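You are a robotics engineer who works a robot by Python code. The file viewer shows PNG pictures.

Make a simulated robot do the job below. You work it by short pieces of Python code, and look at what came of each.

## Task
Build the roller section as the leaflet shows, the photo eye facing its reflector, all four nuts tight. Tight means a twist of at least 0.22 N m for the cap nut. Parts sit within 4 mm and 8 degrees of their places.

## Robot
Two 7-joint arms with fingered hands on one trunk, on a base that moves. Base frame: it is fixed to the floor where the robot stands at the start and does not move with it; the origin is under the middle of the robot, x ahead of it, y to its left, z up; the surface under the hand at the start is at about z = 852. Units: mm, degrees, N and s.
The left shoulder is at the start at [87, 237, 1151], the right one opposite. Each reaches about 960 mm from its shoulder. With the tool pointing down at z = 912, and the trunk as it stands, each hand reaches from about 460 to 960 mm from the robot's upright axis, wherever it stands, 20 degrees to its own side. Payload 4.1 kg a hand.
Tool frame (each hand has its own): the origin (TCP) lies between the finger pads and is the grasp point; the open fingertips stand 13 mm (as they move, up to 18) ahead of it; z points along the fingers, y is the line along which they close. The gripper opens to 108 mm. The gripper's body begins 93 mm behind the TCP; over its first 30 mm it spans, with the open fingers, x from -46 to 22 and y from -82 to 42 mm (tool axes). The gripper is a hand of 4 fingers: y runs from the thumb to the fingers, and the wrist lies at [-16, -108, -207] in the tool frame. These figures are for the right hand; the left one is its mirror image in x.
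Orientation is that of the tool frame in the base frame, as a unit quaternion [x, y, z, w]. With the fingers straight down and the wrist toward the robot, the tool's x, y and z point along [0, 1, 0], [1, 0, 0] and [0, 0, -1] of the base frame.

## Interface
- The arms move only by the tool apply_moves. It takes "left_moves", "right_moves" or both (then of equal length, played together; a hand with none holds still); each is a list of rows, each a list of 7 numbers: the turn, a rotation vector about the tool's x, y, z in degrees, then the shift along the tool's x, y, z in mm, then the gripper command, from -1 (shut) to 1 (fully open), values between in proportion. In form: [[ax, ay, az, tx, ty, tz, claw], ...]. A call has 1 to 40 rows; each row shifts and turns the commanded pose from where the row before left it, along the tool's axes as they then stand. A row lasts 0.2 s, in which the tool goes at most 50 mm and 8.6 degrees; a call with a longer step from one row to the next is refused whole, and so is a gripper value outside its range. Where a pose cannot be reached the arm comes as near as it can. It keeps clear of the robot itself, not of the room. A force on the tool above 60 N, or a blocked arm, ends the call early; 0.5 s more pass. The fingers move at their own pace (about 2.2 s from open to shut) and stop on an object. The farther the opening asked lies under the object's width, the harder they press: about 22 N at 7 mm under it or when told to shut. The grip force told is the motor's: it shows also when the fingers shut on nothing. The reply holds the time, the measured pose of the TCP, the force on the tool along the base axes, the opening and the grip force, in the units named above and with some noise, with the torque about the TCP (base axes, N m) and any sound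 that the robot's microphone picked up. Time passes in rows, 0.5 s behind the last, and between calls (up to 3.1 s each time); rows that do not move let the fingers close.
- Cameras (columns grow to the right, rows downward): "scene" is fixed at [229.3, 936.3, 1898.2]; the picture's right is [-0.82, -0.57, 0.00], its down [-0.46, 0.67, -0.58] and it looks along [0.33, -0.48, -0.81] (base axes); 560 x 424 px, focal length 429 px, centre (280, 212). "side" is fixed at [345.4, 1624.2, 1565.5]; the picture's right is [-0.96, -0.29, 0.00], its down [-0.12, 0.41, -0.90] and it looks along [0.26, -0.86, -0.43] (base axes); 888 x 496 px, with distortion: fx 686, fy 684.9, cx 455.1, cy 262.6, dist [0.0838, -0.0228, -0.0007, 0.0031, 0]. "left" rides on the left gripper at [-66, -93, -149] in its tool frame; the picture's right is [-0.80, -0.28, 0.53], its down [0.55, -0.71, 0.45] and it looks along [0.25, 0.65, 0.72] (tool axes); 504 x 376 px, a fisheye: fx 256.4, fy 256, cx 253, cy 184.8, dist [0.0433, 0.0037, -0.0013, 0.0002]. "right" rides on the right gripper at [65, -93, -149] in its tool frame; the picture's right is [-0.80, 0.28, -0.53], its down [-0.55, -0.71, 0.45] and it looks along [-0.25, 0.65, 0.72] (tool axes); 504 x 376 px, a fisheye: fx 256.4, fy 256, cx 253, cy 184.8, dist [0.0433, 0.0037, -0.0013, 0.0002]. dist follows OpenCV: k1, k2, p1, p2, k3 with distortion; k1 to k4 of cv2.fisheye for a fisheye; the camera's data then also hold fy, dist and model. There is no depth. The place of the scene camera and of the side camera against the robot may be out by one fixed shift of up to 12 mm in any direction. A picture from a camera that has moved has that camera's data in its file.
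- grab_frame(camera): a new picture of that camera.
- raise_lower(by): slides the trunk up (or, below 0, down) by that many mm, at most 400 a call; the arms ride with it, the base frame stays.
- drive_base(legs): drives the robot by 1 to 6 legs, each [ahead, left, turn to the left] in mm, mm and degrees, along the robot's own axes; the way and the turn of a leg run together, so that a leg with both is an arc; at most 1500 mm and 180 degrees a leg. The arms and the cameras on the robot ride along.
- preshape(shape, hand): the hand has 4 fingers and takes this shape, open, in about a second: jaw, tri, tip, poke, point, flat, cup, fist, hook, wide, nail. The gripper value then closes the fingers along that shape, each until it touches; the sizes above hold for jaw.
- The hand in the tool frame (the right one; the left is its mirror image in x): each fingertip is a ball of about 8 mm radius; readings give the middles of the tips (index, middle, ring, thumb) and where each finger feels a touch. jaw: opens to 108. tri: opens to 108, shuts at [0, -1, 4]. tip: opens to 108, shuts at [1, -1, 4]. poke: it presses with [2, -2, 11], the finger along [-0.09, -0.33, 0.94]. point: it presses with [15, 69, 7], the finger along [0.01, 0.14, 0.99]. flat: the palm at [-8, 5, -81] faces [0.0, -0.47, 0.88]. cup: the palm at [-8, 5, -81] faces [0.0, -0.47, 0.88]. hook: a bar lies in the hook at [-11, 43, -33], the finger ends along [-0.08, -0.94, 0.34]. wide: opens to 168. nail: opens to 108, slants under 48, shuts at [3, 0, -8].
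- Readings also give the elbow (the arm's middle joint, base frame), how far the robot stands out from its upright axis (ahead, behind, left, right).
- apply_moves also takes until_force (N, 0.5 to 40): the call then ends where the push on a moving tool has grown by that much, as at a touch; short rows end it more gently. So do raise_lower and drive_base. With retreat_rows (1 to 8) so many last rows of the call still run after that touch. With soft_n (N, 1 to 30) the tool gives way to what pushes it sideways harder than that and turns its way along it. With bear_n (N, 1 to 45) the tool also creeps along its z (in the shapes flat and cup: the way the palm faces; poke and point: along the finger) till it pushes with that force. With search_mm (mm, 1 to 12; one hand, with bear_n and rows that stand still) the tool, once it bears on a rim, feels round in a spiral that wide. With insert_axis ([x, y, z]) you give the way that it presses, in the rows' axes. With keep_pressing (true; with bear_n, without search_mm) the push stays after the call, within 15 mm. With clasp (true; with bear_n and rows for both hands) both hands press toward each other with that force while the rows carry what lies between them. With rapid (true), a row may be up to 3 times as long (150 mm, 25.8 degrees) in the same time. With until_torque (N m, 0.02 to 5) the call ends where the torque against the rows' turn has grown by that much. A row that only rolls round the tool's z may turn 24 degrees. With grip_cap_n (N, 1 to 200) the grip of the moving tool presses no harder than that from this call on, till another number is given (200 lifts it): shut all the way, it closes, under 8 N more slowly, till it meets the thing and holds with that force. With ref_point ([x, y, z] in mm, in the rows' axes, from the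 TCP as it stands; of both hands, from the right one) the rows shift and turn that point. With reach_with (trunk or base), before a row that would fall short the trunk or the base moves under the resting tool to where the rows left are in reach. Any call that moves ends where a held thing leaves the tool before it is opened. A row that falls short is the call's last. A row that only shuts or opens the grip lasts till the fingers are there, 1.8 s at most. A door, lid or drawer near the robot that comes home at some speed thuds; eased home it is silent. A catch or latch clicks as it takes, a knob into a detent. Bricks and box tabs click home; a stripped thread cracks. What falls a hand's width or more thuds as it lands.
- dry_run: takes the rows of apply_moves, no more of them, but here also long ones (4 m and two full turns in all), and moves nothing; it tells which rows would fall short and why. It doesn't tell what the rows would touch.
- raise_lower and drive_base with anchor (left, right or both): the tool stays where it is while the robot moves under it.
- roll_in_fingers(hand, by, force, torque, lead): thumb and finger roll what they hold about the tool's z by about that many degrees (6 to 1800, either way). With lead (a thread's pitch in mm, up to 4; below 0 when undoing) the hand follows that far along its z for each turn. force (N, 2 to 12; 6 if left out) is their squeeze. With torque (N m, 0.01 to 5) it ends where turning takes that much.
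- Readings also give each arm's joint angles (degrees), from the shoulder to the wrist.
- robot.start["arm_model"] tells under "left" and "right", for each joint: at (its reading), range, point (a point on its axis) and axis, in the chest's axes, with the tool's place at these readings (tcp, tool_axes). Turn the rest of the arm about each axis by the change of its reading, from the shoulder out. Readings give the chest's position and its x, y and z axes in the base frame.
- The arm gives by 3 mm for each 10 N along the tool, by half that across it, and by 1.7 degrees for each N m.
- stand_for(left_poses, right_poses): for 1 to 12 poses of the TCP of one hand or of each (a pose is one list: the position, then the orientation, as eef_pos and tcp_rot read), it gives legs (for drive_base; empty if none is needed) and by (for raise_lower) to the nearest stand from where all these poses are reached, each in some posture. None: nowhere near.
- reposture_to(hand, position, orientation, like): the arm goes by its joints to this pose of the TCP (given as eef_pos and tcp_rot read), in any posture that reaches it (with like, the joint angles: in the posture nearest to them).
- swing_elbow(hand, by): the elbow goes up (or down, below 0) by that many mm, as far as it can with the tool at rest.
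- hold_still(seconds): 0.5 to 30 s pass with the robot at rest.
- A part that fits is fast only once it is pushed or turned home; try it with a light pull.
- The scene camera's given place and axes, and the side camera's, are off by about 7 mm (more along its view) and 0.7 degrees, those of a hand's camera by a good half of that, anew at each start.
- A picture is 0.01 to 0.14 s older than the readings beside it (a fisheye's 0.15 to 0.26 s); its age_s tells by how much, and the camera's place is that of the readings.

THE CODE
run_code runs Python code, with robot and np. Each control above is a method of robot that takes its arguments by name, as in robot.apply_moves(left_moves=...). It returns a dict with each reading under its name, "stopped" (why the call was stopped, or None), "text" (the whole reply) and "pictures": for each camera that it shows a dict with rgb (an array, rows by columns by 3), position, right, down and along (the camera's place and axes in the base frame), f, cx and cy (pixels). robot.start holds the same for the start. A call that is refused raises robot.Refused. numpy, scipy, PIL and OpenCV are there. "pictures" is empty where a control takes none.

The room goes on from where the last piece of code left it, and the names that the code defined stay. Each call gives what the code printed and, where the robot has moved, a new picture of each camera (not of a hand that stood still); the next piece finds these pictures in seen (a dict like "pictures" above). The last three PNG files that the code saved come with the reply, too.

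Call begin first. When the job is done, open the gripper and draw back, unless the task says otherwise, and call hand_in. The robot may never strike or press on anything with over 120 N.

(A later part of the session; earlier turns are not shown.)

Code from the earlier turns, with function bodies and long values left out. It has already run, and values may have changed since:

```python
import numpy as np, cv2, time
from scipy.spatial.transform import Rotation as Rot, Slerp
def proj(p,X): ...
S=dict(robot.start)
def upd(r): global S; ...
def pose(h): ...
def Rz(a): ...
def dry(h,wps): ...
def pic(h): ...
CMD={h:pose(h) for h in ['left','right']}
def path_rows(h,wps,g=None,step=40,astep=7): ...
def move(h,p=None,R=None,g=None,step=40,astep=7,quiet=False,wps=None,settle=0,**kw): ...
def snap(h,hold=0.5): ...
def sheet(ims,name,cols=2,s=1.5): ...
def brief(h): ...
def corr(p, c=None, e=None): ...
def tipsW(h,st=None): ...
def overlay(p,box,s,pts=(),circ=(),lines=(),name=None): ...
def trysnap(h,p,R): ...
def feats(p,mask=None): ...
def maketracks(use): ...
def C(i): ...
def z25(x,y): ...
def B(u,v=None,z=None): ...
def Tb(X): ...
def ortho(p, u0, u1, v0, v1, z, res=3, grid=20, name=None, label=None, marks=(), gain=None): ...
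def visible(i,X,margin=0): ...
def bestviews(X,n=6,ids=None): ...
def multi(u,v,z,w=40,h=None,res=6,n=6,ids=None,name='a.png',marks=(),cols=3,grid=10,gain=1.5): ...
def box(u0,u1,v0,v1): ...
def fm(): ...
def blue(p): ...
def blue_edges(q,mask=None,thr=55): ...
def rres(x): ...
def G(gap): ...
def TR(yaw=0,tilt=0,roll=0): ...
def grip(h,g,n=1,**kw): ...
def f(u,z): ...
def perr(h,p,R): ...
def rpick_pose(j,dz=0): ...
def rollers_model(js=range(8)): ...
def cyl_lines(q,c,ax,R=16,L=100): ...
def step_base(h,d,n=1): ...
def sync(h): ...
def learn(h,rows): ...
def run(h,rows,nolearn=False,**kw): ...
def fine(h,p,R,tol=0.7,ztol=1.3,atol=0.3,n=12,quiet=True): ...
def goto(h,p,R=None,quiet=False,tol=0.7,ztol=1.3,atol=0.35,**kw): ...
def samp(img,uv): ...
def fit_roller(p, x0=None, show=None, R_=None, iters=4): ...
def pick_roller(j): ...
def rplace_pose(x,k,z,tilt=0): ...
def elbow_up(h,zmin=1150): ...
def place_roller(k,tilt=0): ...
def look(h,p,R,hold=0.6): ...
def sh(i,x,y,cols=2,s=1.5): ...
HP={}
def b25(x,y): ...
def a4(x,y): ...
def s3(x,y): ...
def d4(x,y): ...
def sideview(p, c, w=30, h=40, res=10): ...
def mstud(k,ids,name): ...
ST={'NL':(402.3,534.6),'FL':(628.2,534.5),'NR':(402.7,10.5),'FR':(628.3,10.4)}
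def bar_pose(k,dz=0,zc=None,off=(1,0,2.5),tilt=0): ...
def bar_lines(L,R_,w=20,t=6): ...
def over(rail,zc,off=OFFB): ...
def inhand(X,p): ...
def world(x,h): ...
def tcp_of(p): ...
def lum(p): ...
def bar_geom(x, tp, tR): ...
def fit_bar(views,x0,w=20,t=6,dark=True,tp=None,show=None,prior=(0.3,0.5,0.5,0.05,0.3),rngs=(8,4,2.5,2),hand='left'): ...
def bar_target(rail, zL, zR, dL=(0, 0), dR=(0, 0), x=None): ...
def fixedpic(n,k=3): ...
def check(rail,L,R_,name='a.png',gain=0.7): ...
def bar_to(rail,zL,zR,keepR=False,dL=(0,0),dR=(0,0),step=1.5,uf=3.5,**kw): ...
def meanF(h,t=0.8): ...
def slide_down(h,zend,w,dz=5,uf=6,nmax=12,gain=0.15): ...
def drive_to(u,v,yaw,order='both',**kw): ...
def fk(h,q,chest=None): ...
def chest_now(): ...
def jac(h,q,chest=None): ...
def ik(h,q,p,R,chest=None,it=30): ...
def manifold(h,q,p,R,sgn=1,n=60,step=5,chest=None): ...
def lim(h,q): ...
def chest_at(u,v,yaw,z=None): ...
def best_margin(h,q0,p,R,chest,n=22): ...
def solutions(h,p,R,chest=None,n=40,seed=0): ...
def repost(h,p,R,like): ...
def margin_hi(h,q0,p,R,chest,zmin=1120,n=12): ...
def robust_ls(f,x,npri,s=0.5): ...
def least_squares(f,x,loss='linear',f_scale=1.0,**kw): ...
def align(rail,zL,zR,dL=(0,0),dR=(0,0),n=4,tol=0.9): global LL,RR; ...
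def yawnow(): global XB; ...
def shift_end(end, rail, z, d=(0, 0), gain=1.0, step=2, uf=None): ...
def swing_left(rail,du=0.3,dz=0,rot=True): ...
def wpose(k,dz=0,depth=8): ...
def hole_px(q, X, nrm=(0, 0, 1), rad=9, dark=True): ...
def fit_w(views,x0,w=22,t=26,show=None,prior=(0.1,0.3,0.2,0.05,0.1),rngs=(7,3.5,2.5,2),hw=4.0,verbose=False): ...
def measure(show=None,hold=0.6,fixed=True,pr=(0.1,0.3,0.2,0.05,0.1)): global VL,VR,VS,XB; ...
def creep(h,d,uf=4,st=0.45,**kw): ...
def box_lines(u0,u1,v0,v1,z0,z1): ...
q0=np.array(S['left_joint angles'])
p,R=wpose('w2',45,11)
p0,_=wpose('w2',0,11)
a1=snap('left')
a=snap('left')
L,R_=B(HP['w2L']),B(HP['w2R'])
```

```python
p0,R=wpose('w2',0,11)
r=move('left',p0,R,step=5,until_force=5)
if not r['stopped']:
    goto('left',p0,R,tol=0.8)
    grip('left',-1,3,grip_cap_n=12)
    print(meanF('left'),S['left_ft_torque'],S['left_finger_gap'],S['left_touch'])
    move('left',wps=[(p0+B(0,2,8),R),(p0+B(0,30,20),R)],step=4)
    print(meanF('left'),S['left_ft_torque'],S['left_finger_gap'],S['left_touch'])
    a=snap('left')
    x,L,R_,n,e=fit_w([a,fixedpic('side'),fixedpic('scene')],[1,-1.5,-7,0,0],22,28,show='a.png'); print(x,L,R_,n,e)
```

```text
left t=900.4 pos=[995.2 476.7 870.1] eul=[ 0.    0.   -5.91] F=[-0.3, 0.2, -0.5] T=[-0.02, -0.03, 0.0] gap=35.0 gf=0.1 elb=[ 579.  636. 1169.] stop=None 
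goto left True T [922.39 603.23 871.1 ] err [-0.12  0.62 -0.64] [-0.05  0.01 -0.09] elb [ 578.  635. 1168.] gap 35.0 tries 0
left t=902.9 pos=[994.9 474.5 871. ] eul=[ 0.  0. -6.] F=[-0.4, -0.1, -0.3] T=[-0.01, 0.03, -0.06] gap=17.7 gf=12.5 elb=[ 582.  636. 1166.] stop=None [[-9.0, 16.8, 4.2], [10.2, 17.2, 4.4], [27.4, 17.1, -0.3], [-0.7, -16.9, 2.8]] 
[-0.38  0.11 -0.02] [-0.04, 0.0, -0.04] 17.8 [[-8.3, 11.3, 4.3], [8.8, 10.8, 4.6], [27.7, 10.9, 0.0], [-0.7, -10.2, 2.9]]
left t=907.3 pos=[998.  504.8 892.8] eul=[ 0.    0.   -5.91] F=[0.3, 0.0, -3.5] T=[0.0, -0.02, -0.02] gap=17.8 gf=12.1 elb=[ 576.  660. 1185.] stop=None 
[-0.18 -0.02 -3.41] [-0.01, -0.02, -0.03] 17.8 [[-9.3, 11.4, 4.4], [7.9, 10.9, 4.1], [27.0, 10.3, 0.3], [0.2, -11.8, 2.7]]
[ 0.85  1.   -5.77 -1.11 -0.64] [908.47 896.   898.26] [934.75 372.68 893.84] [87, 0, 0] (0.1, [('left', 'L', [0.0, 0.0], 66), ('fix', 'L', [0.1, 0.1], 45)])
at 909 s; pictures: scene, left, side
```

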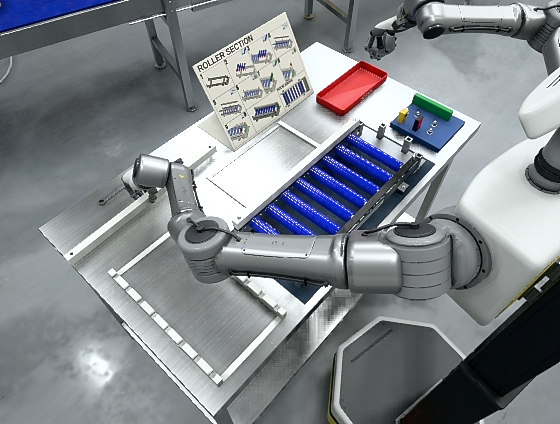

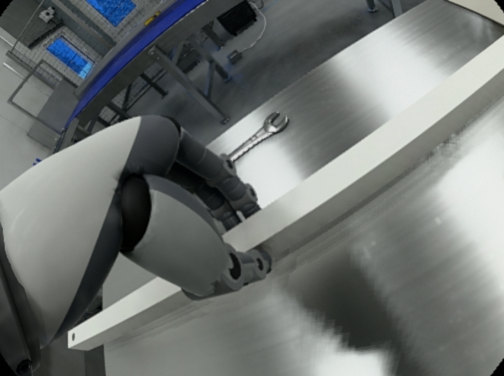

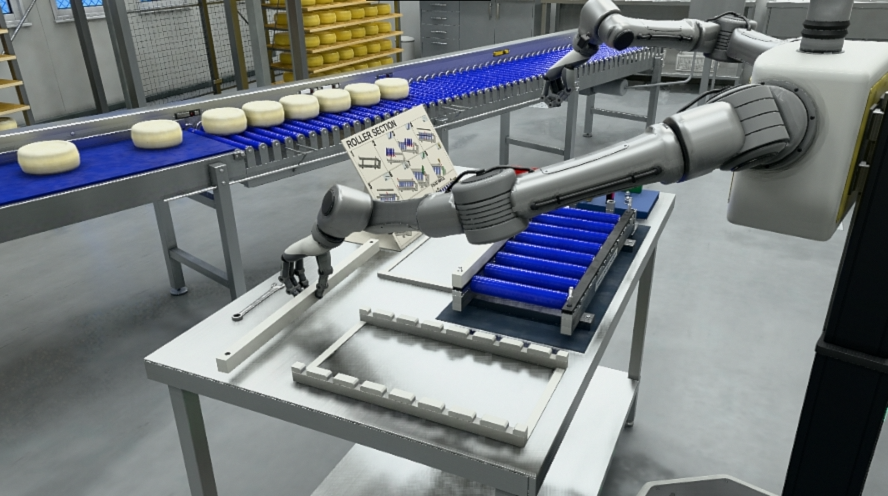

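```python
XB=x.copy()
move('left',wps=[(B(870,634,950),R),(B(780,600,1035),TR(-6,0))],step=14,astep=1)
drive_to(-128,192,0)
print(S['chest position'])
r=upd(robot.raise_lower(by=float(1310-S['chest position'][2]))); sync('left'); sync('right')
print(brief('left'),Tb(pose('left')[0]),Tb(pose('right')[0]))
p,R=bar_target('N',1022,1016); print(Tb(p)); print(dry('left',[(p,R),(p-[0,0,70],R)]))
print(dry('right',[(B(452,-62,1085),TR(0,15)),(B(452,-58,1060),TR(0,15))]))
```

```text
left t=912.3 pos=[ 851.1  490.2 1036.2] eul=[ -0.07  -0.09 -13.65] F=[0.1, 0.8, -3.2] T=[0.01, 0.0, 0.01] gap=18.4 gf=12.2 elb=[ 514.  787. 1276.] stop=None 
base [-125.01  190.97] 0.2 None 
[-96.1, 203.3, 1276.2]
left t=916.4 pos=[ 632.7  519.6 1067.3] eul=[-0.16 -0.   -1.62] F=[1.1, -0.3, -3.8] T=[-0.04, 0.0, -0.02] gap=18.0 gf=12.0 elb=[ 239.  740. 1312.] stop=None [ 557.38  599.69 1067.3 ] [ 516.79  -62.92 1182.8 ]
[ 401.49  271.72 1013.23]
every row is in reach
left fingertips at the last pose, as now bent (base frame): [[448.0, 205.0, 940.0], [452.0, 223.0, 940.0], [454.0, 242.0, 945.0], [417.0, 219.0, 941.0]]
every row is in reach
right fingertips at the last pose, as now bent (base frame): [[454.0, -113.0, 1078.0], [445.0, -131.0, 1123.0], [443.0, -147.0, 1129.0], [474.0, -113.0, 1091.0]]
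at 916 s; pictures: scene, right, left, side
```

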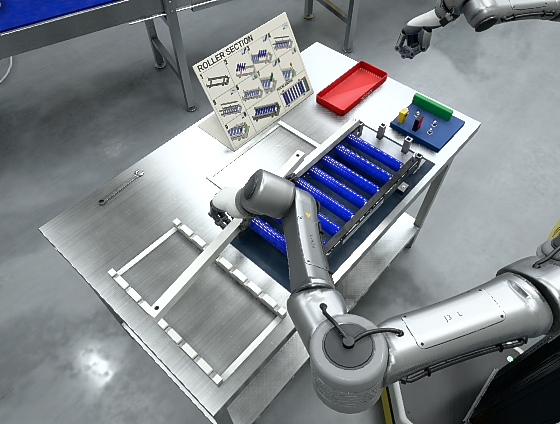

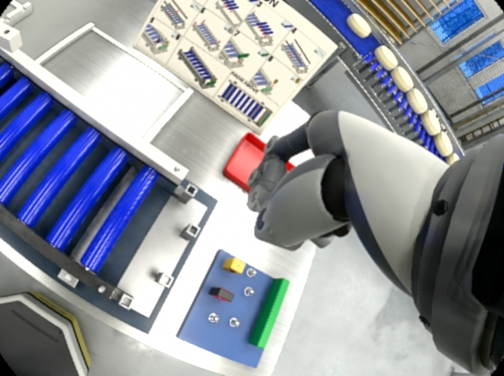

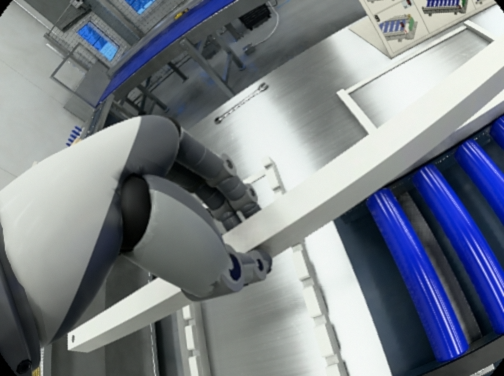

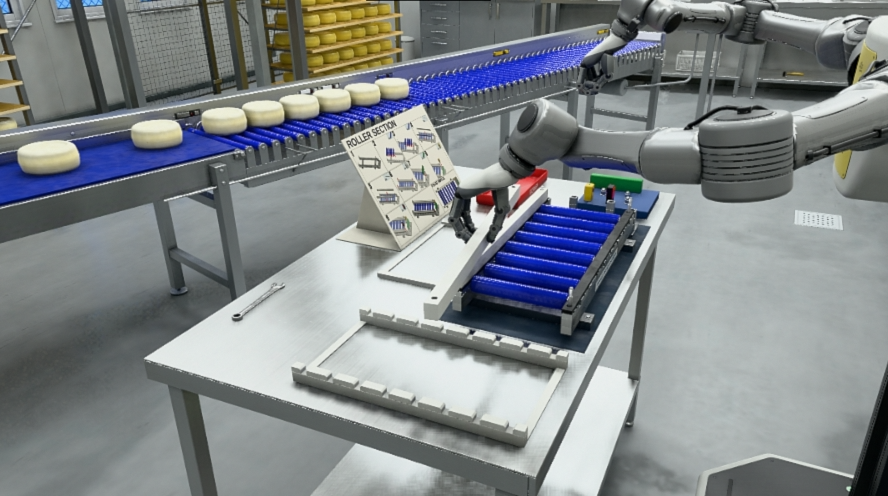

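```python
move('right',B(452,-62,1085),TR(0,15),quiet=True)
move('left',wps=[(B(500,400,1050),R),(p,R)],step=15,astep=1)
elbow_up('left',1150)
LL,RR=measure(); LL,RR=measure()
move('right',B(452,-58,1060),TR(0,15),quiet=True)
p,R=bar_target('N',1003,996)
move('left',p,R,step=4,astep=0.3,quiet=True)
LL,RR=measure()
print(align('N',1003,996,n=5))
check('N',LL,RR,gain=1.0)
```

```text
left t=924.0 pos=[ 433.2  216.  1013.1] eul=[ 0.09 -0.07 -8.76] F=[-0.4, -0.5, -3.4] T=[0.0, 0.0, 0.03] gap=17.4 gf=12.1 elb=[ 342.  590. 1190.] stop=None 
bar [ 0.75 -0.67 -7.17 -1.86 -0.14] L [ 396.14  535.59 1022.98] R [ 403.15   11.65 1019.29] [103, 55, 0, 0] (0.19, [('left', 'L', [0.1, 0.3], 57), ('right', 'R', [-0.1, -0.0], 64), ('fix', 'L', [0.0, -0.1], 59), ('fix', 'L', [0.0, 0.5], 56)]) F [-0.3, 0.1, -2.5] T [-0.05, -0.02, -0.04]
bar [ 0.57 -0.61 -7.29 -1.75 -0.23] L [ 396.76  535.41 1023.54] R [ 402.64   11.46 1018.97] [103, 55, 0, 0] (0.19, [('left', 'L', [0.0, 0.2], 53), ('right', 'R', [-0.1, 0.0], 65), ('fix', 'L', [0.9, 1.1], 51), ('fix', 'L', [0.5, 1.4], 51)]) F [0.4, -0.8, -4.1] T [0.01, -0.01, 0.0]
bar [-0.11 -1.24 -8.06 -1.   -0.01] L [ 406.03  534.81 1003.53] R [400.96  10.87 997.36] [96, 55, 0, 0] (0.18, [('left', 'L', [0.1, 0.1], 60), ('right', 'R', [-0.2, 0.0], 62), ('fix', 'L', [-0.0, -0.4], 57), ('fix', 'L', [0.1, 0.1], 51)]) F [0.4, -0.5, -2.3] T [-0.03, -0.03, 0.02]
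bar [ 0.78  0.01 -6.36 -1.48  0.48] L [ 402.01  534.98 1000.3 ] R [405.37  11.01 996.06] [104, 55, 0, 0] (0.21, [('left', 'L', [0.2, -0.1], 59), ('right', 'R', [-0.1, -0.1], 63), ('fix', 'L', [0.6, -0.4], 62), ('fix', 'L', [0.6, 0.6], 49)]) F [0.1, -0.5, -2.7] T [-0.01, -0.01, -0.01]
bar [ 0.06  0.12 -6.2  -1.5   0.27] L [ 402.67  534.74 1002.  ] R [401.72  10.78 995.35] [101, 55, 0, 0] (0.19, [('left', 'L', [0.0, -0.0], 57), ('right', 'R', [0.0, 0.0], 67), ('fix', 'L', [0.6, 0.4], 56), ('fix', 'L', [0.5, 0.9], 50)]) F [0.0, -0.9, -2.7] T [-0.03, -0.02, 0.01]
bar [ 1.6  -0.46 -7.07 -1.07  0.09] L [ 404.42  535.97 1004.31] R [399.99  12.06 995.5 ] [96, 55, 0, 0] (0.2, [('left', 'L', [0.0, 0.2], 58), ('right', 'R', [-0.1, 0.1], 65), ('fix', 'L', [0.5, 0.4], 59), ('fix', 'L', [0.2, 0.7], 52)]) F [-0.2, -0.5, -3.2] T [-0.01, 0.0, 0.0]
bar [ 0.44 -0.5  -7.16 -1.15  0.08] L [ 401.72  534.46 1003.88] R [402.13  10.52 996.01] [99, 55, 0, 0] (0.21, [('left', 'L', [-0.0, 0.1], 57), ('right', 'R', [-0.2, 0.1], 64), ('fix', 'L', [0.5, 0.2], 54), ('fix', 'L', [0.3, 0.8], 56)]) F [-0.3, 0.5, -3.2] T [-0.01, 0.02, -0.01]
True
at 937 s; pictures: scene, right, left, side, a.png
```

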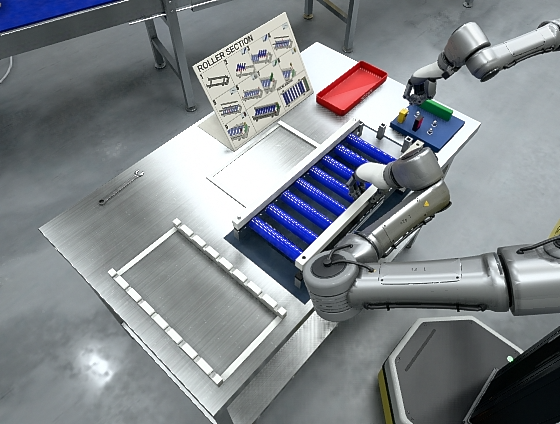

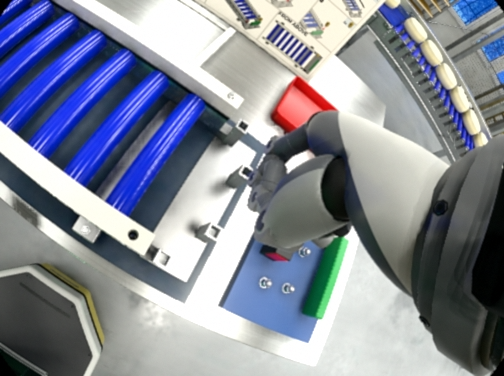

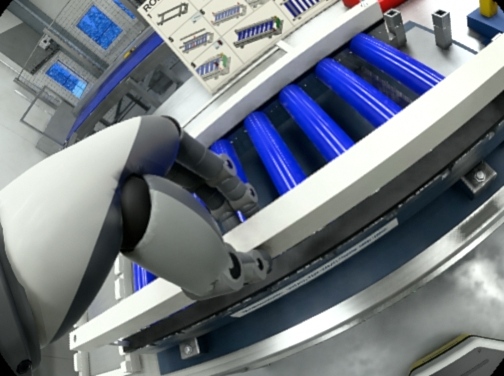

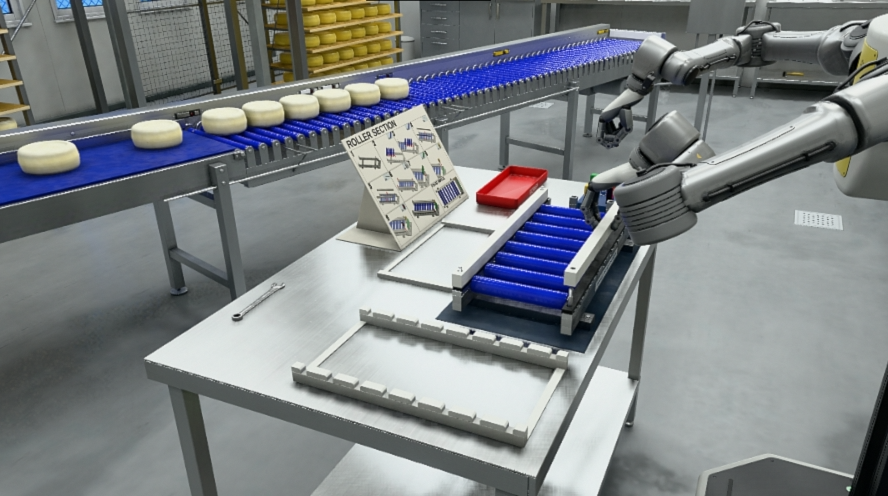

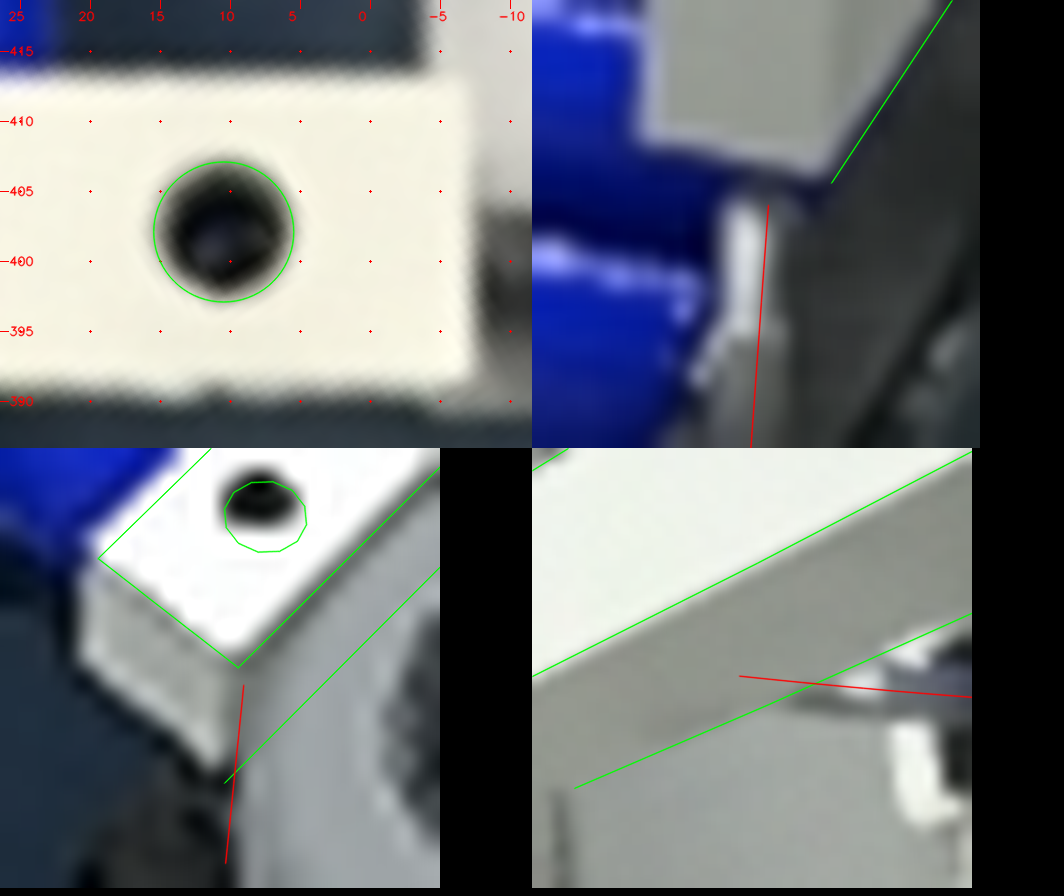

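```python
creep('left',B(0.4,0,-4))
LL,RR=measure()
e=np.array(ST['NR'])-RR[:2]
if np.linalg.norm(e)<1.6:
    creep('left',B(0.5*e[0],0.5*e[1],-6))
    LL,RR=measure()
check('N',LL,RR,gain=1.0)
```

```text
creep [402.06 271.42 988.6 ] None [0.0, -0.1, -2.8]
bar [ 1.86 -0.12 -6.55 -0.82  0.92] L [403.46 534.76 995.78] R [400.73  10.77 995.55] [100, 55, 0, 0] (0.19, [('left', 'L', [-0.1, 0.2], 57), ('right', 'R', [-0.1, 0.1], 64), ('fix', 'L', [-0.2, 1.4], 51)]) F [-0.3, 0.8, -3.5] T [0.02, -0.02, 0.01]
at 940 s; pictures: scene, left, side, a.png
```

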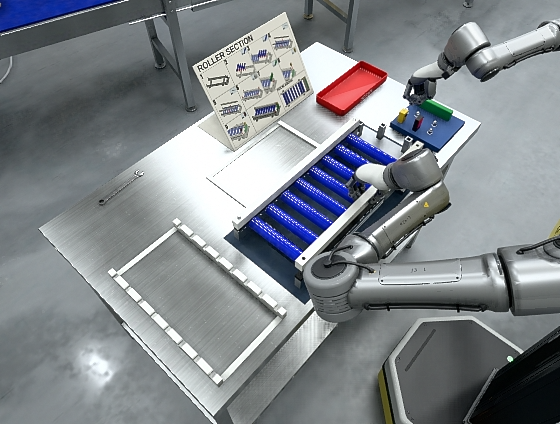

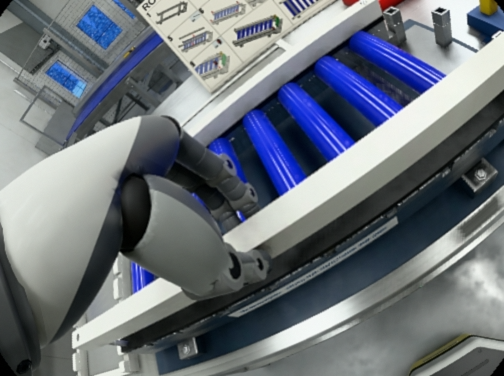

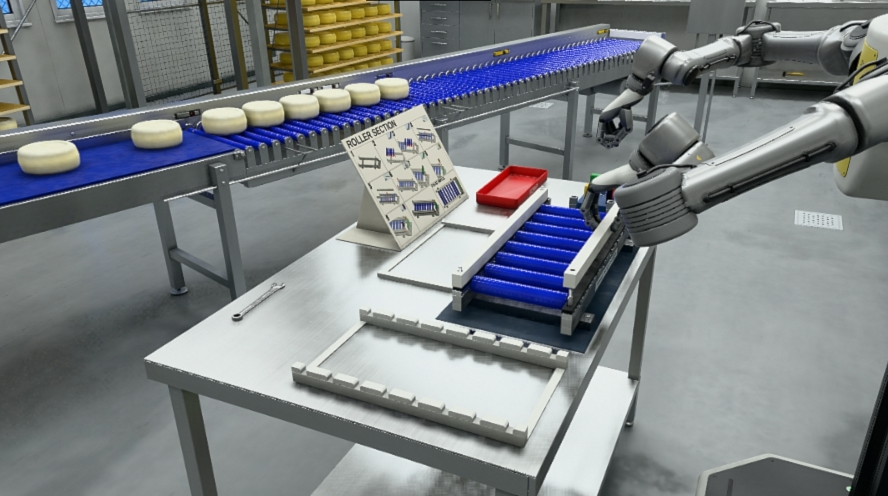

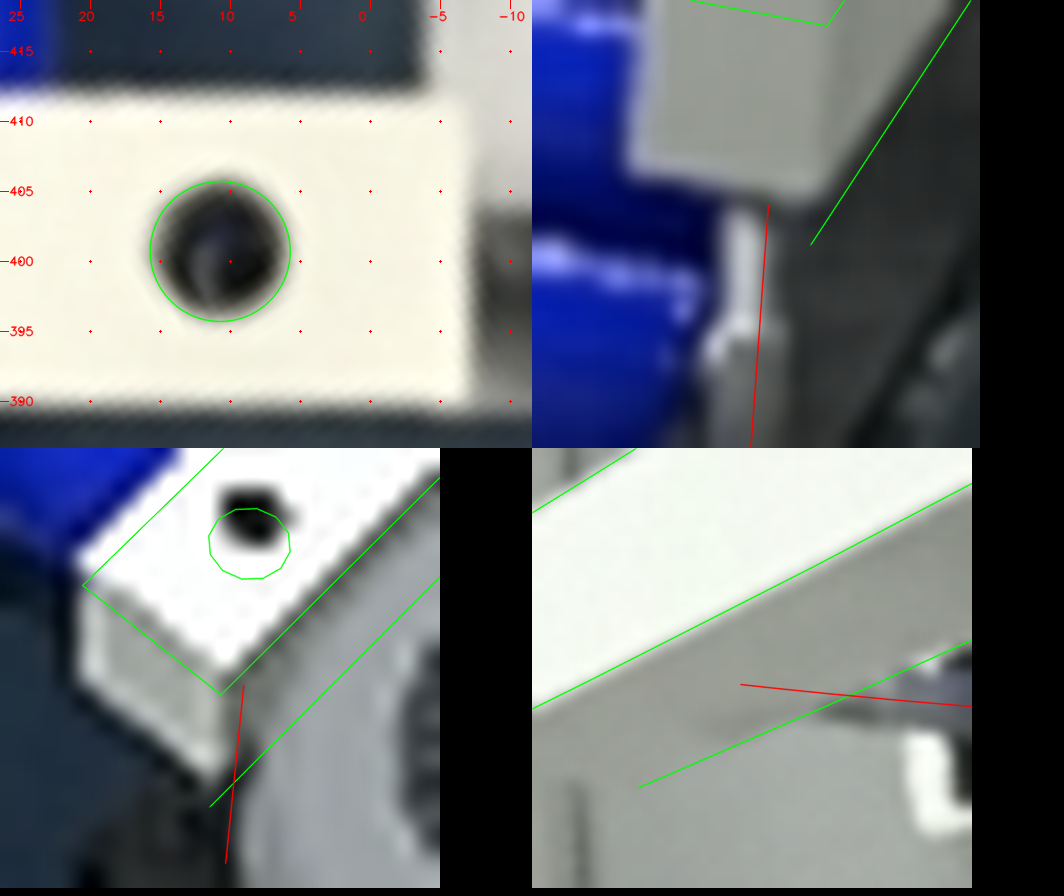

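```python
for i in range(5):
    eR=np.array(ST['NR'])-RR[:2]; eL=np.array(ST['NL'])-LL[:2]
    if abs(eR[0])<1.0 and abs(eR[1])<0.9: break
    p,R=CMD['left']; ang=np.degrees((eR[0]-eL[0])/524)*0.7
    du=eR[0]-np.radians(ang)*262
    run('left',path_rows('left',[(p+B(du*0.8,eR[1]*0.7,0),Rz(ang)*R)],step=0.4,astep=0.08),nolearn=True,until_force=4)
    LL,RR=measure()
creep('left',B(0,0,-7))
LL,RR=measure()
check('N',LL,RR,gain=1.0)
```

```text
bar [ 0.31 -0.93 -7.85 -0.87  0.39] L [ 401.82  533.95 1000.42] R [404.71  10.   994.  ] [100, 56, 0, 0] (0.2, [('left', 'L', [0.0, -0.0], 64), ('right', 'R', [-0.1, 0.1], 63), ('fix', 'L', [0.4, 0.1], 58), ('fix', 'L', [0.2, 0.5], 56)]) F [0.4, 0.5, -3.7] T [-0.03, -0.02, 0.01]
bar [ 1.27 -0.57 -7.21 -0.86  0.46] L [400.94 534.52 997.71] R [403.32  10.55 992.77] [99, 53, 0, 0] (0.2, [('left', 'L', [-0.0, 0.2], 55), ('right', 'R', [-0.1, 0.0], 64), ('fix', 'L', [0.1, 0.8], 61), ('fix', 'L', [0.1, 0.9], 51)]) F [-0.4, 0.8, -2.7] T [0.0, 0.04, 0.02]
 creep [402.95 271.54 984.1 ] stopped in row 16 (left hand): the force on the tool changed by as much as was asked; the commanded pose now lies on the row's line, as far along as the tool got [0.1, 0.9, -2.3]
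bar [ 1.91 -1.15 -8.04 -0.43  1.05] L [403.7  534.5  991.21] R [401.69  10.51 992.79] [97, 56, 0, 0] (0.23, [('left', 'L', [-0.3, 0.4], 60), ('right', 'R', [-0.1, 0.2], 65), ('fix', 'L', [-0.2, 1.1], 53), ('fix', 'L', [-0.1, 1.0], 52)]) F [1.4, 0.1, -2.9] T [0.04, -0.01, -0.01]
at 947 s; pictures: scene, left, side, a.png
```

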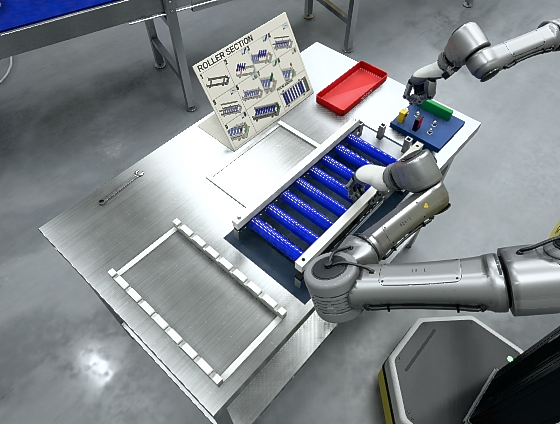

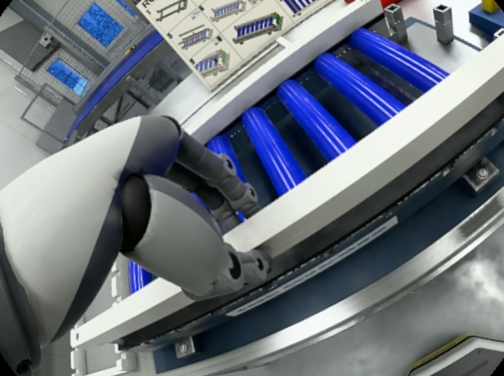

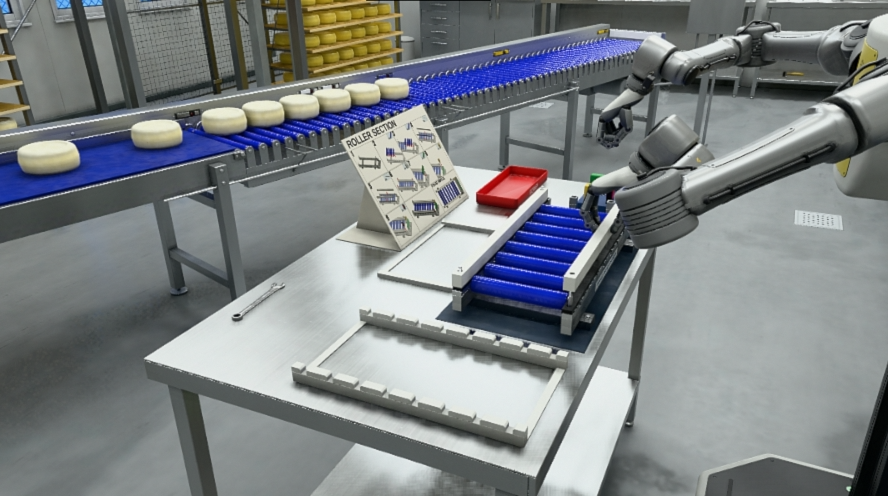

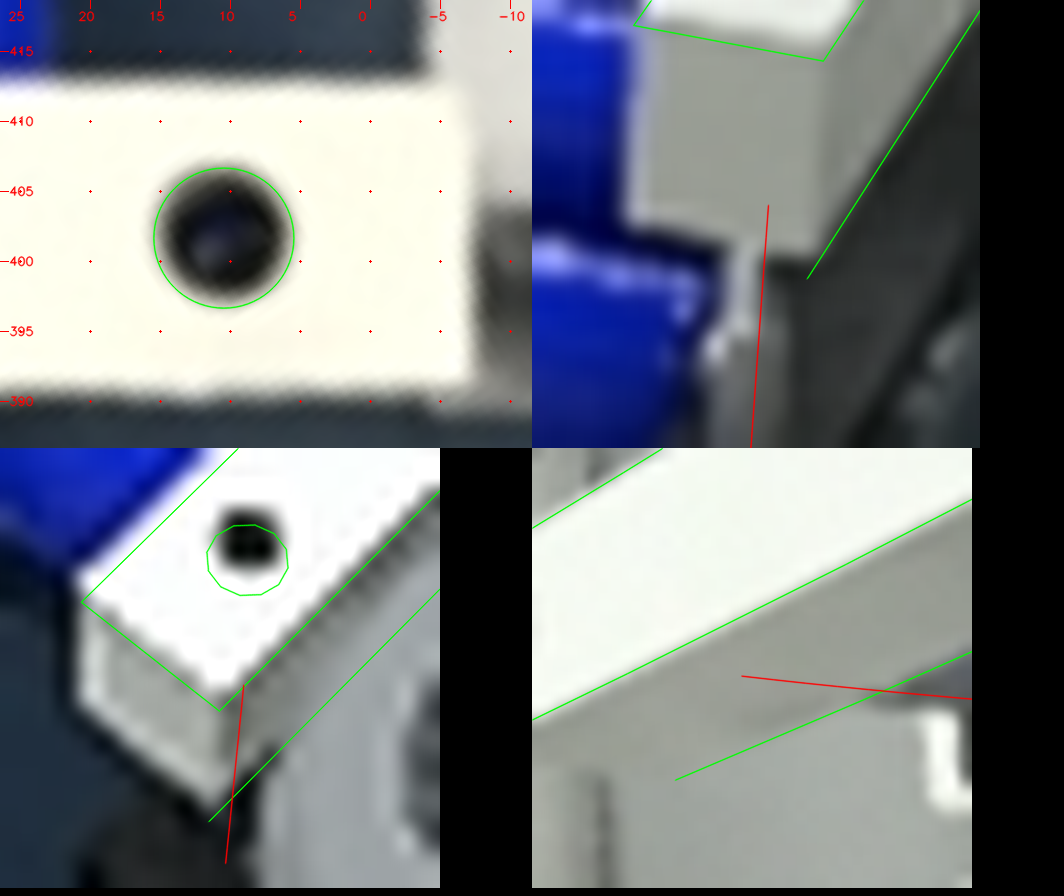

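```python
def avgsnap(h,k=5,hold=0.5):
    a=snap(h,hold); ims=[np.asarray(a['rgb'],float)]+[np.asarray(pic(h)['rgb'],float) for _ in range(k-1)]
    a['rgb']=np.mean(ims,0).round().astype(np.uint8); return a
a=avgsnap('right',6); q=corr(a); print(Tb(q['position']))
i1=ortho(q,392,414,0,22,963,28,2,gain=0.45,marks=[[*ST['NR'],3]])
i2=ortho(q,386,420,-50,-16,915,18,5,gain=1.0,marks=[[402.7,-33,7]])
i3=ortho(q,612,646,-6,28,963,18,5,gain=2.0,marks=[[*ST['FR'],3]])
i4=ortho(q,612,646,-50,-16,915,18,5,gain=1.0,marks=[[628.5,-33,7]])
sheet([i1,i2,i3,i4],'a.png',2,1)
```

```text
[ 389.98    3.74 1235.8 ]
at 948 s; pictures: scene, side, a.png
```

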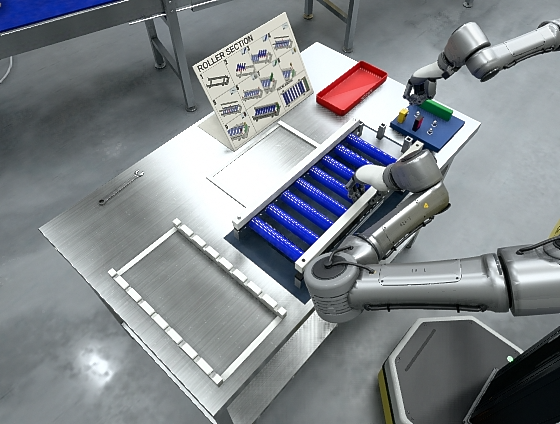

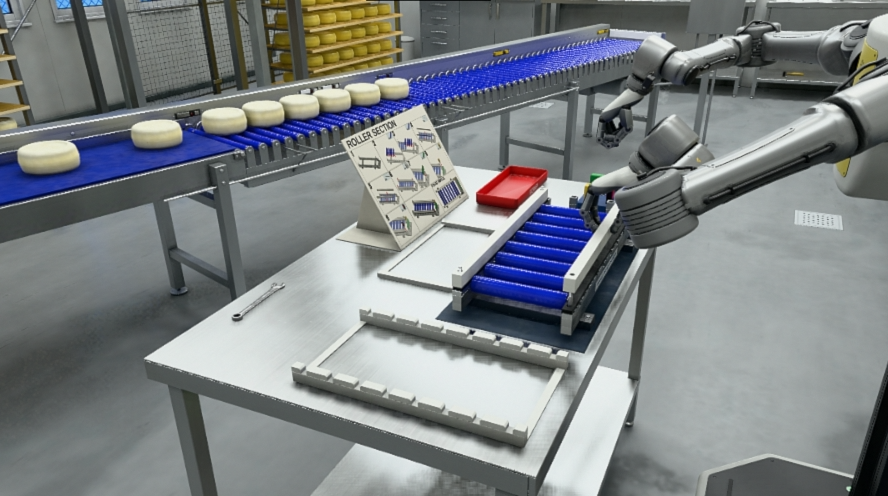

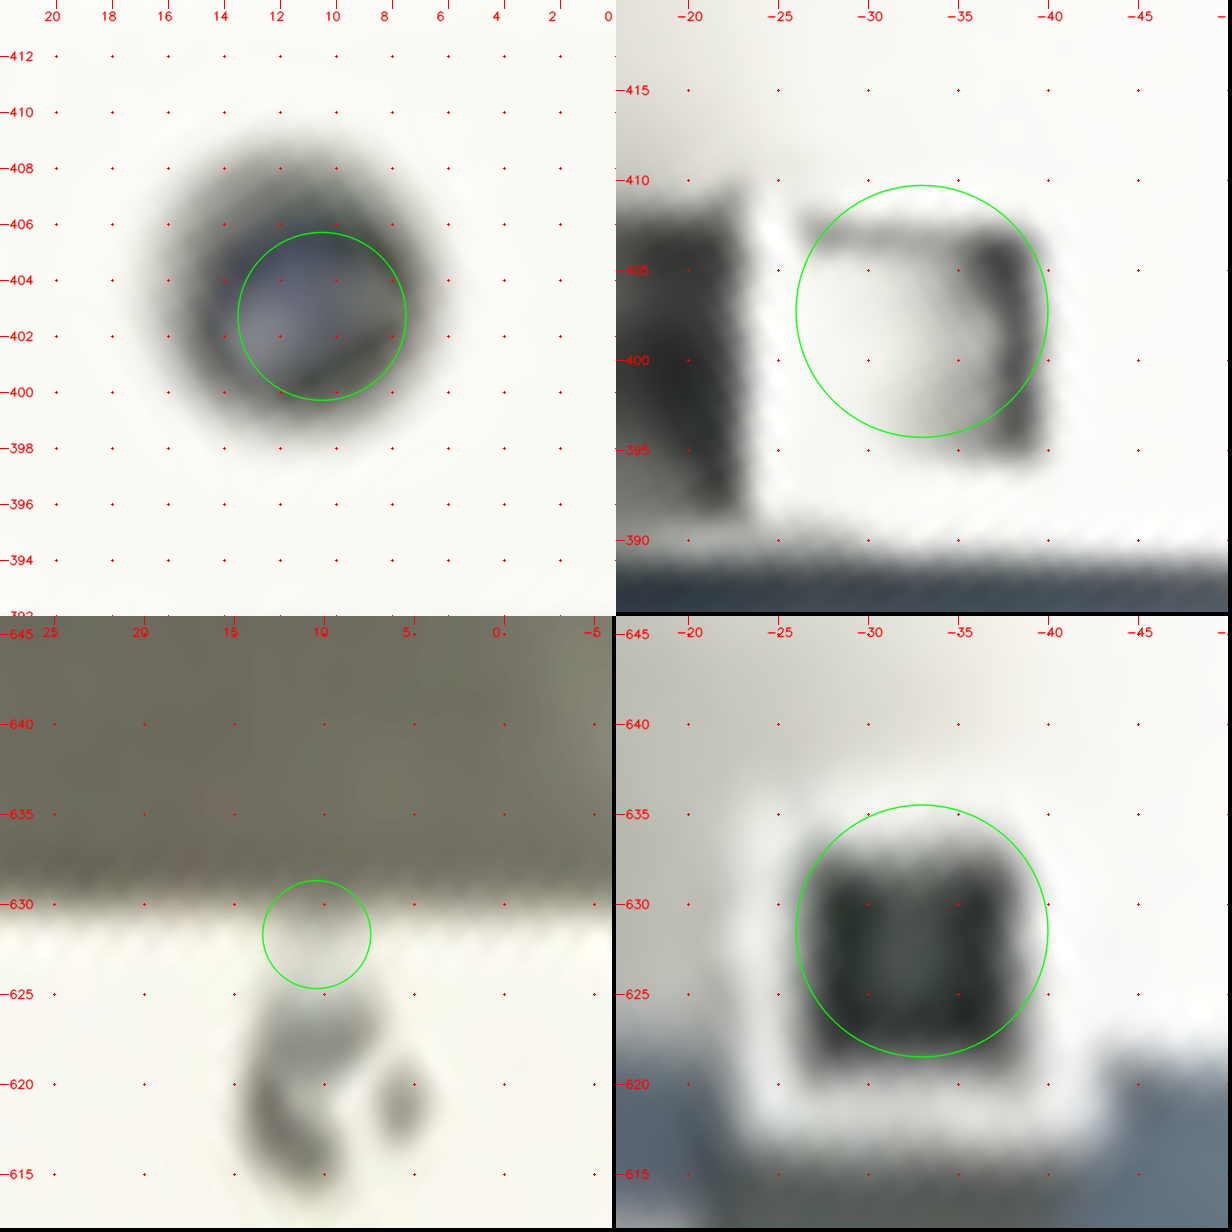

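```python
def nudge(h,d,t=0.6,st=0.45,ang=0):
    p,R=CMD[h]; run(h,path_rows(h,[(p+B(*d),Rz(ang)*R)],step=st,astep=0.08),nolearn=True)
    F=meanF(h,t); print(' nudge',d,Tb(pose(h)[0]),'F',Tb(F),S[h+'_ft_torque']); return F
F=nudge('left',(0,0,-1.3)); LL,RR=measure()
F=nudge('left',(-1.2,0,0)); LL,RR=measure()
```

```text
nudge (0, 0, -1.3) [402.33 271.66 980.8 ] F [-0.27  0.31 -3.12] [-0.03, -0.03, -0.02]
bar [ 1.74 -0.77 -7.57 -0.47  1.11] L [402.42 534.68 990.41] R [401.68  10.68 990.66] [96, 57, 0, 0] (0.2, [('left', 'L', [-0.1, 0.0], 64), ('right', 'R', [-0.1, 0.1], 64), ('fix', 'L', [0.3, 0.3], 58), ('fix', 'L', [0.2, 0.6], 54)]) F [-0.6, -1.4, -2.7] T [-0.02, 0.03, 0.0]
 nudge (-1.2, 0, 0) [401.23 271.61 983.1 ] F [ 0.13 -0.81 -3.08] [0.0, -0.03, 0.04]
bar [ 0.78 -1.11 -8.01 -0.8   1.04] L [399.14 534.63 991.08] R [401.64  10.63 992.03] [97, 56, 0, 0] (0.2, [('left', 'L', [-0.1, 0.1], 57), ('right', 'R', [-0.1, 0.1], 62), ('fix', 'L', [0.3, 0.3], 55), ('fix', 'L', [0.1, 0.5], 53)]) F [0.6, -0.6, -3.1] T [-0.03, -0.02, -0.01]
at 953 s; pictures: scene, side
```

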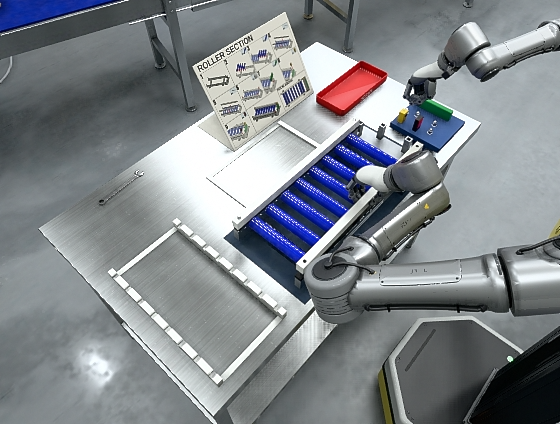

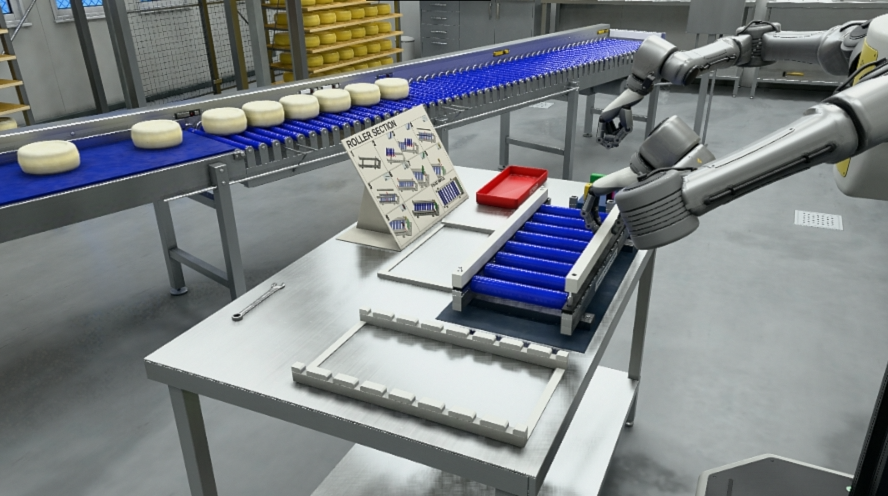

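```python
F=nudge('left',(1.1,0,0)); LL,RR=measure()
if abs(LL[0]-402.2)>1.0:
    F=nudge('left',((402.2-LL[0])*0.4,0,0)); LL,RR=measure()
creep('left',B(0,0,-6),uf=5); print(meanF('left'))
LL,RR=measure()
check('N',LL,RR,gain=1.0)
```

```text
nudge (1.1, 0, 0) [402.69 272.71 983.2 ] F [-0.04 -0.41 -3.21] [-0.03, 0.03, 0.02]
bar [ 1.01 -0.46 -7.05 -0.68  0.83] L [400.39 534.62 990.81] R [401.77  10.62 989.73] [96, 56, 0, 0] (0.2, [('left', 'L', [0.0, 0.1], 57), ('right', 'R', [-0.1, 0.1], 64), ('fix', 'L', [0.8, 0.9], 56), ('fix', 'L', [0.4, 1.0], 52)]) F [-0.6, -1.0, -3.6] T [0.0, -0.04, 0.0]
 nudge (np.float64(0.7245419667324313), 0, 0) [402.78 272.02 982.3 ] F [-0.12 -0.46 -3.04] [0.0, 0.02, 0.02]
bar [ 1.19 -0.62 -7.24 -0.43  0.83] L [404.06 534.6  992.36] R [401.7   10.61 990.76] [93, 57, 0, 0] (0.2, [('left', 'L', [-0.1, 0.3], 56), ('right', 'R', [-0.1, 0.2], 64), ('fix', 'L', [-0.1, 0.1], 54), ('fix', 'L', [0.0, 0.5], 53)]) F [-0.5, -0.5, -3.3] T [-0.01, 0.05, -0.01]
 creep [403.06 272.26 978.  ] None [-0.1, -0.6, -3.6]
[-0.28 -1.62 -3.29]
bar [ 0.87 -1.56 -8.58 -0.28  1.35] L [404.85 534.55 984.35] R [401.54  10.58 988.17] [95, 57, 0, 0] (0.27, [('left', 'L', [-0.3, 0.5], 58), ('right', 'R', [-0.1, 0.2], 62), ('fix', 'L', [-0.5, 0.2], 57), ('fix', 'L', [-0.2, 0.3], 54)]) F [0.5, -1.4, -2.6] T [-0.07, -0.02, -0.02]
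at 962 s; pictures: scene, left, side, a.png
```

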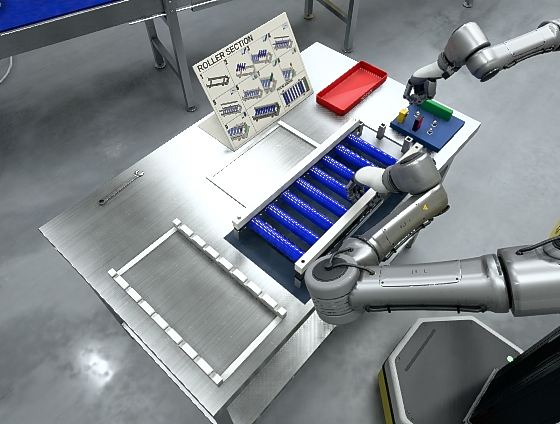

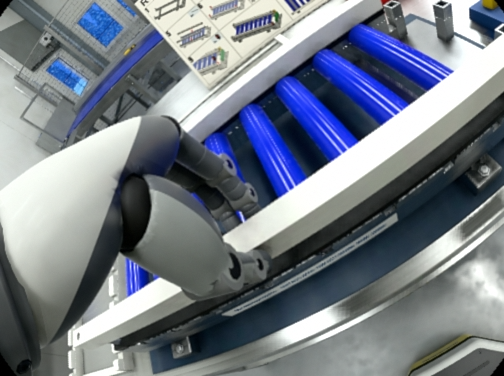

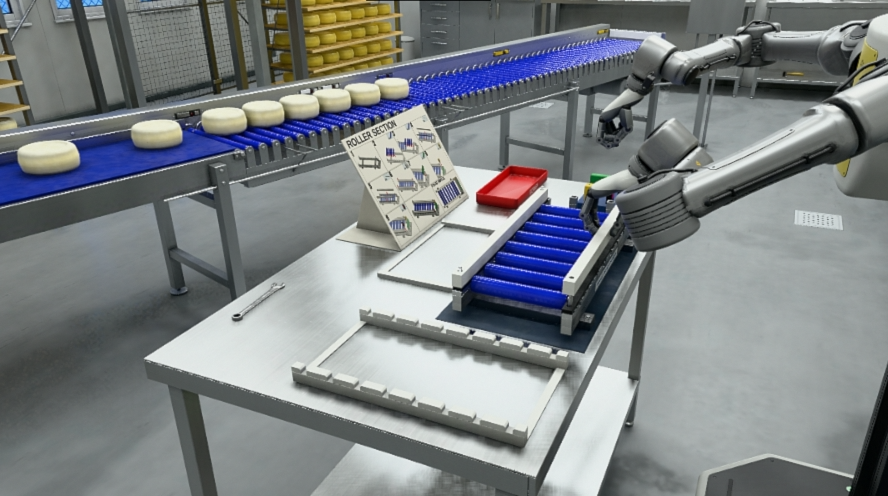

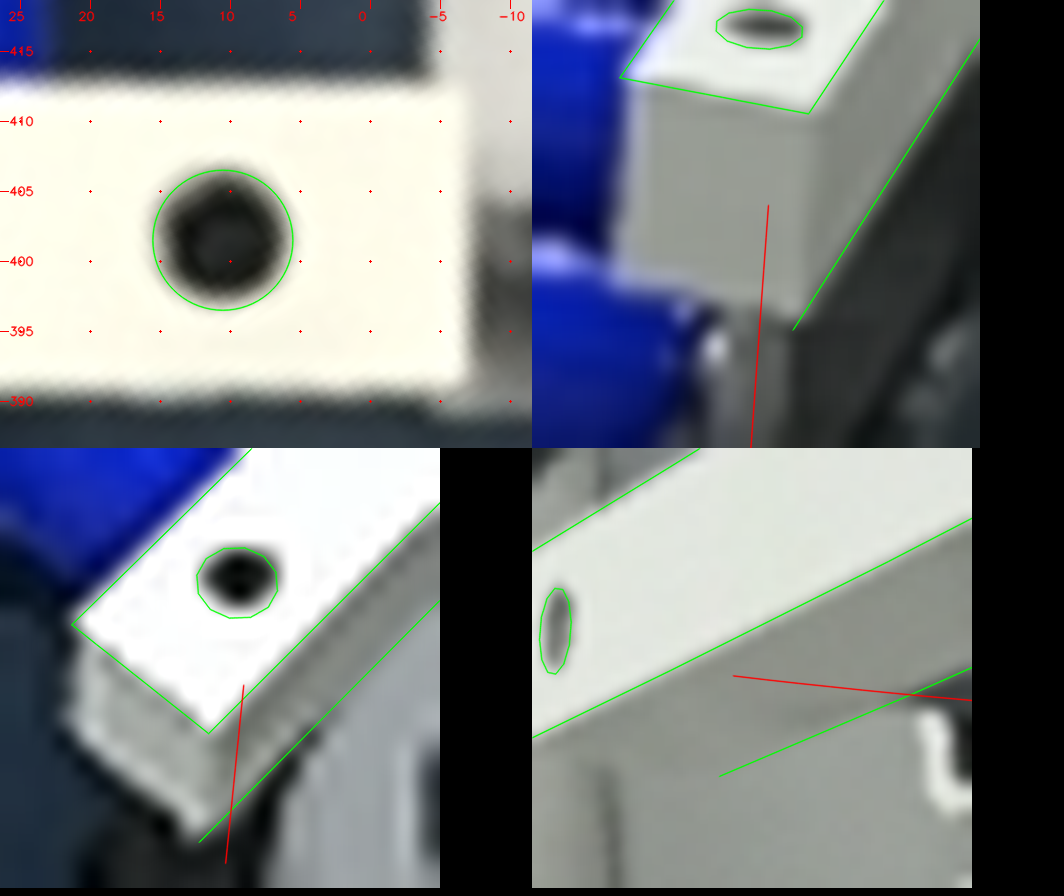

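```python
p,R=CMD['left']
Rn=Rot.from_rotvec(np.radians(0.4)*B(1,0,0))*R
r=run('left',path_rows('left',[(p+B(-0.5,-0.9,-1),R),(p+B(-0.7,-0.9,-12),Rn)],step=0.45,astep=0.1),nolearn=True,until_force=6); print(r['stopped'],Tb(meanF('left')))
LL,RR=measure()
if not r['stopped'] and abs(LL[2]-RR[2])<12:
    r=creep('left',B(0,0,-13),uf=6); print(Tb(meanF('left')))
    LL,RR=measure()
check('N',LL,RR,gain=1.0)
```

```text
None [-0.11  0.2  -3.15]
bar [ 1.75 -0.75 -7.3  -0.3   1.78] L [403.58 534.85 971.31] R [401.11  10.86 974.86] [97, 59, 0, 0] (0.2, [('left', 'L', [-0.1, 0.2], 60), ('right', 'R', [-0.1, 0.3], 55), ('fix', 'L', [0.1, 0.8], 54), ('fix', 'L', [0.0, 1.0], 60)]) F [0.3, -0.1, -3.4] T [0.0, 0.03, 0.02]
 creep [403.2  270.46 954.5 ] None [0.5, 0.5, -3.2]
[-0.56  0.34 -3.19]
bar [ 1.41 -0.99 -7.58 -0.32  1.95] L [404.4  534.03 960.46] R [401.54  10.07 966.1 ] [100, 61, 0, 0] (0.22, [('left', 'L', [0.1, 0.2], 53), ('right', 'R', [-0.2, 1.1], 41), ('fix', 'L', [0.2, 0.3], 61)]) F [-0.7, -0.7, -3.2] T [-0.03, 0.02, 0.03]
at 977 s; pictures: scene, left, side, a.png
```

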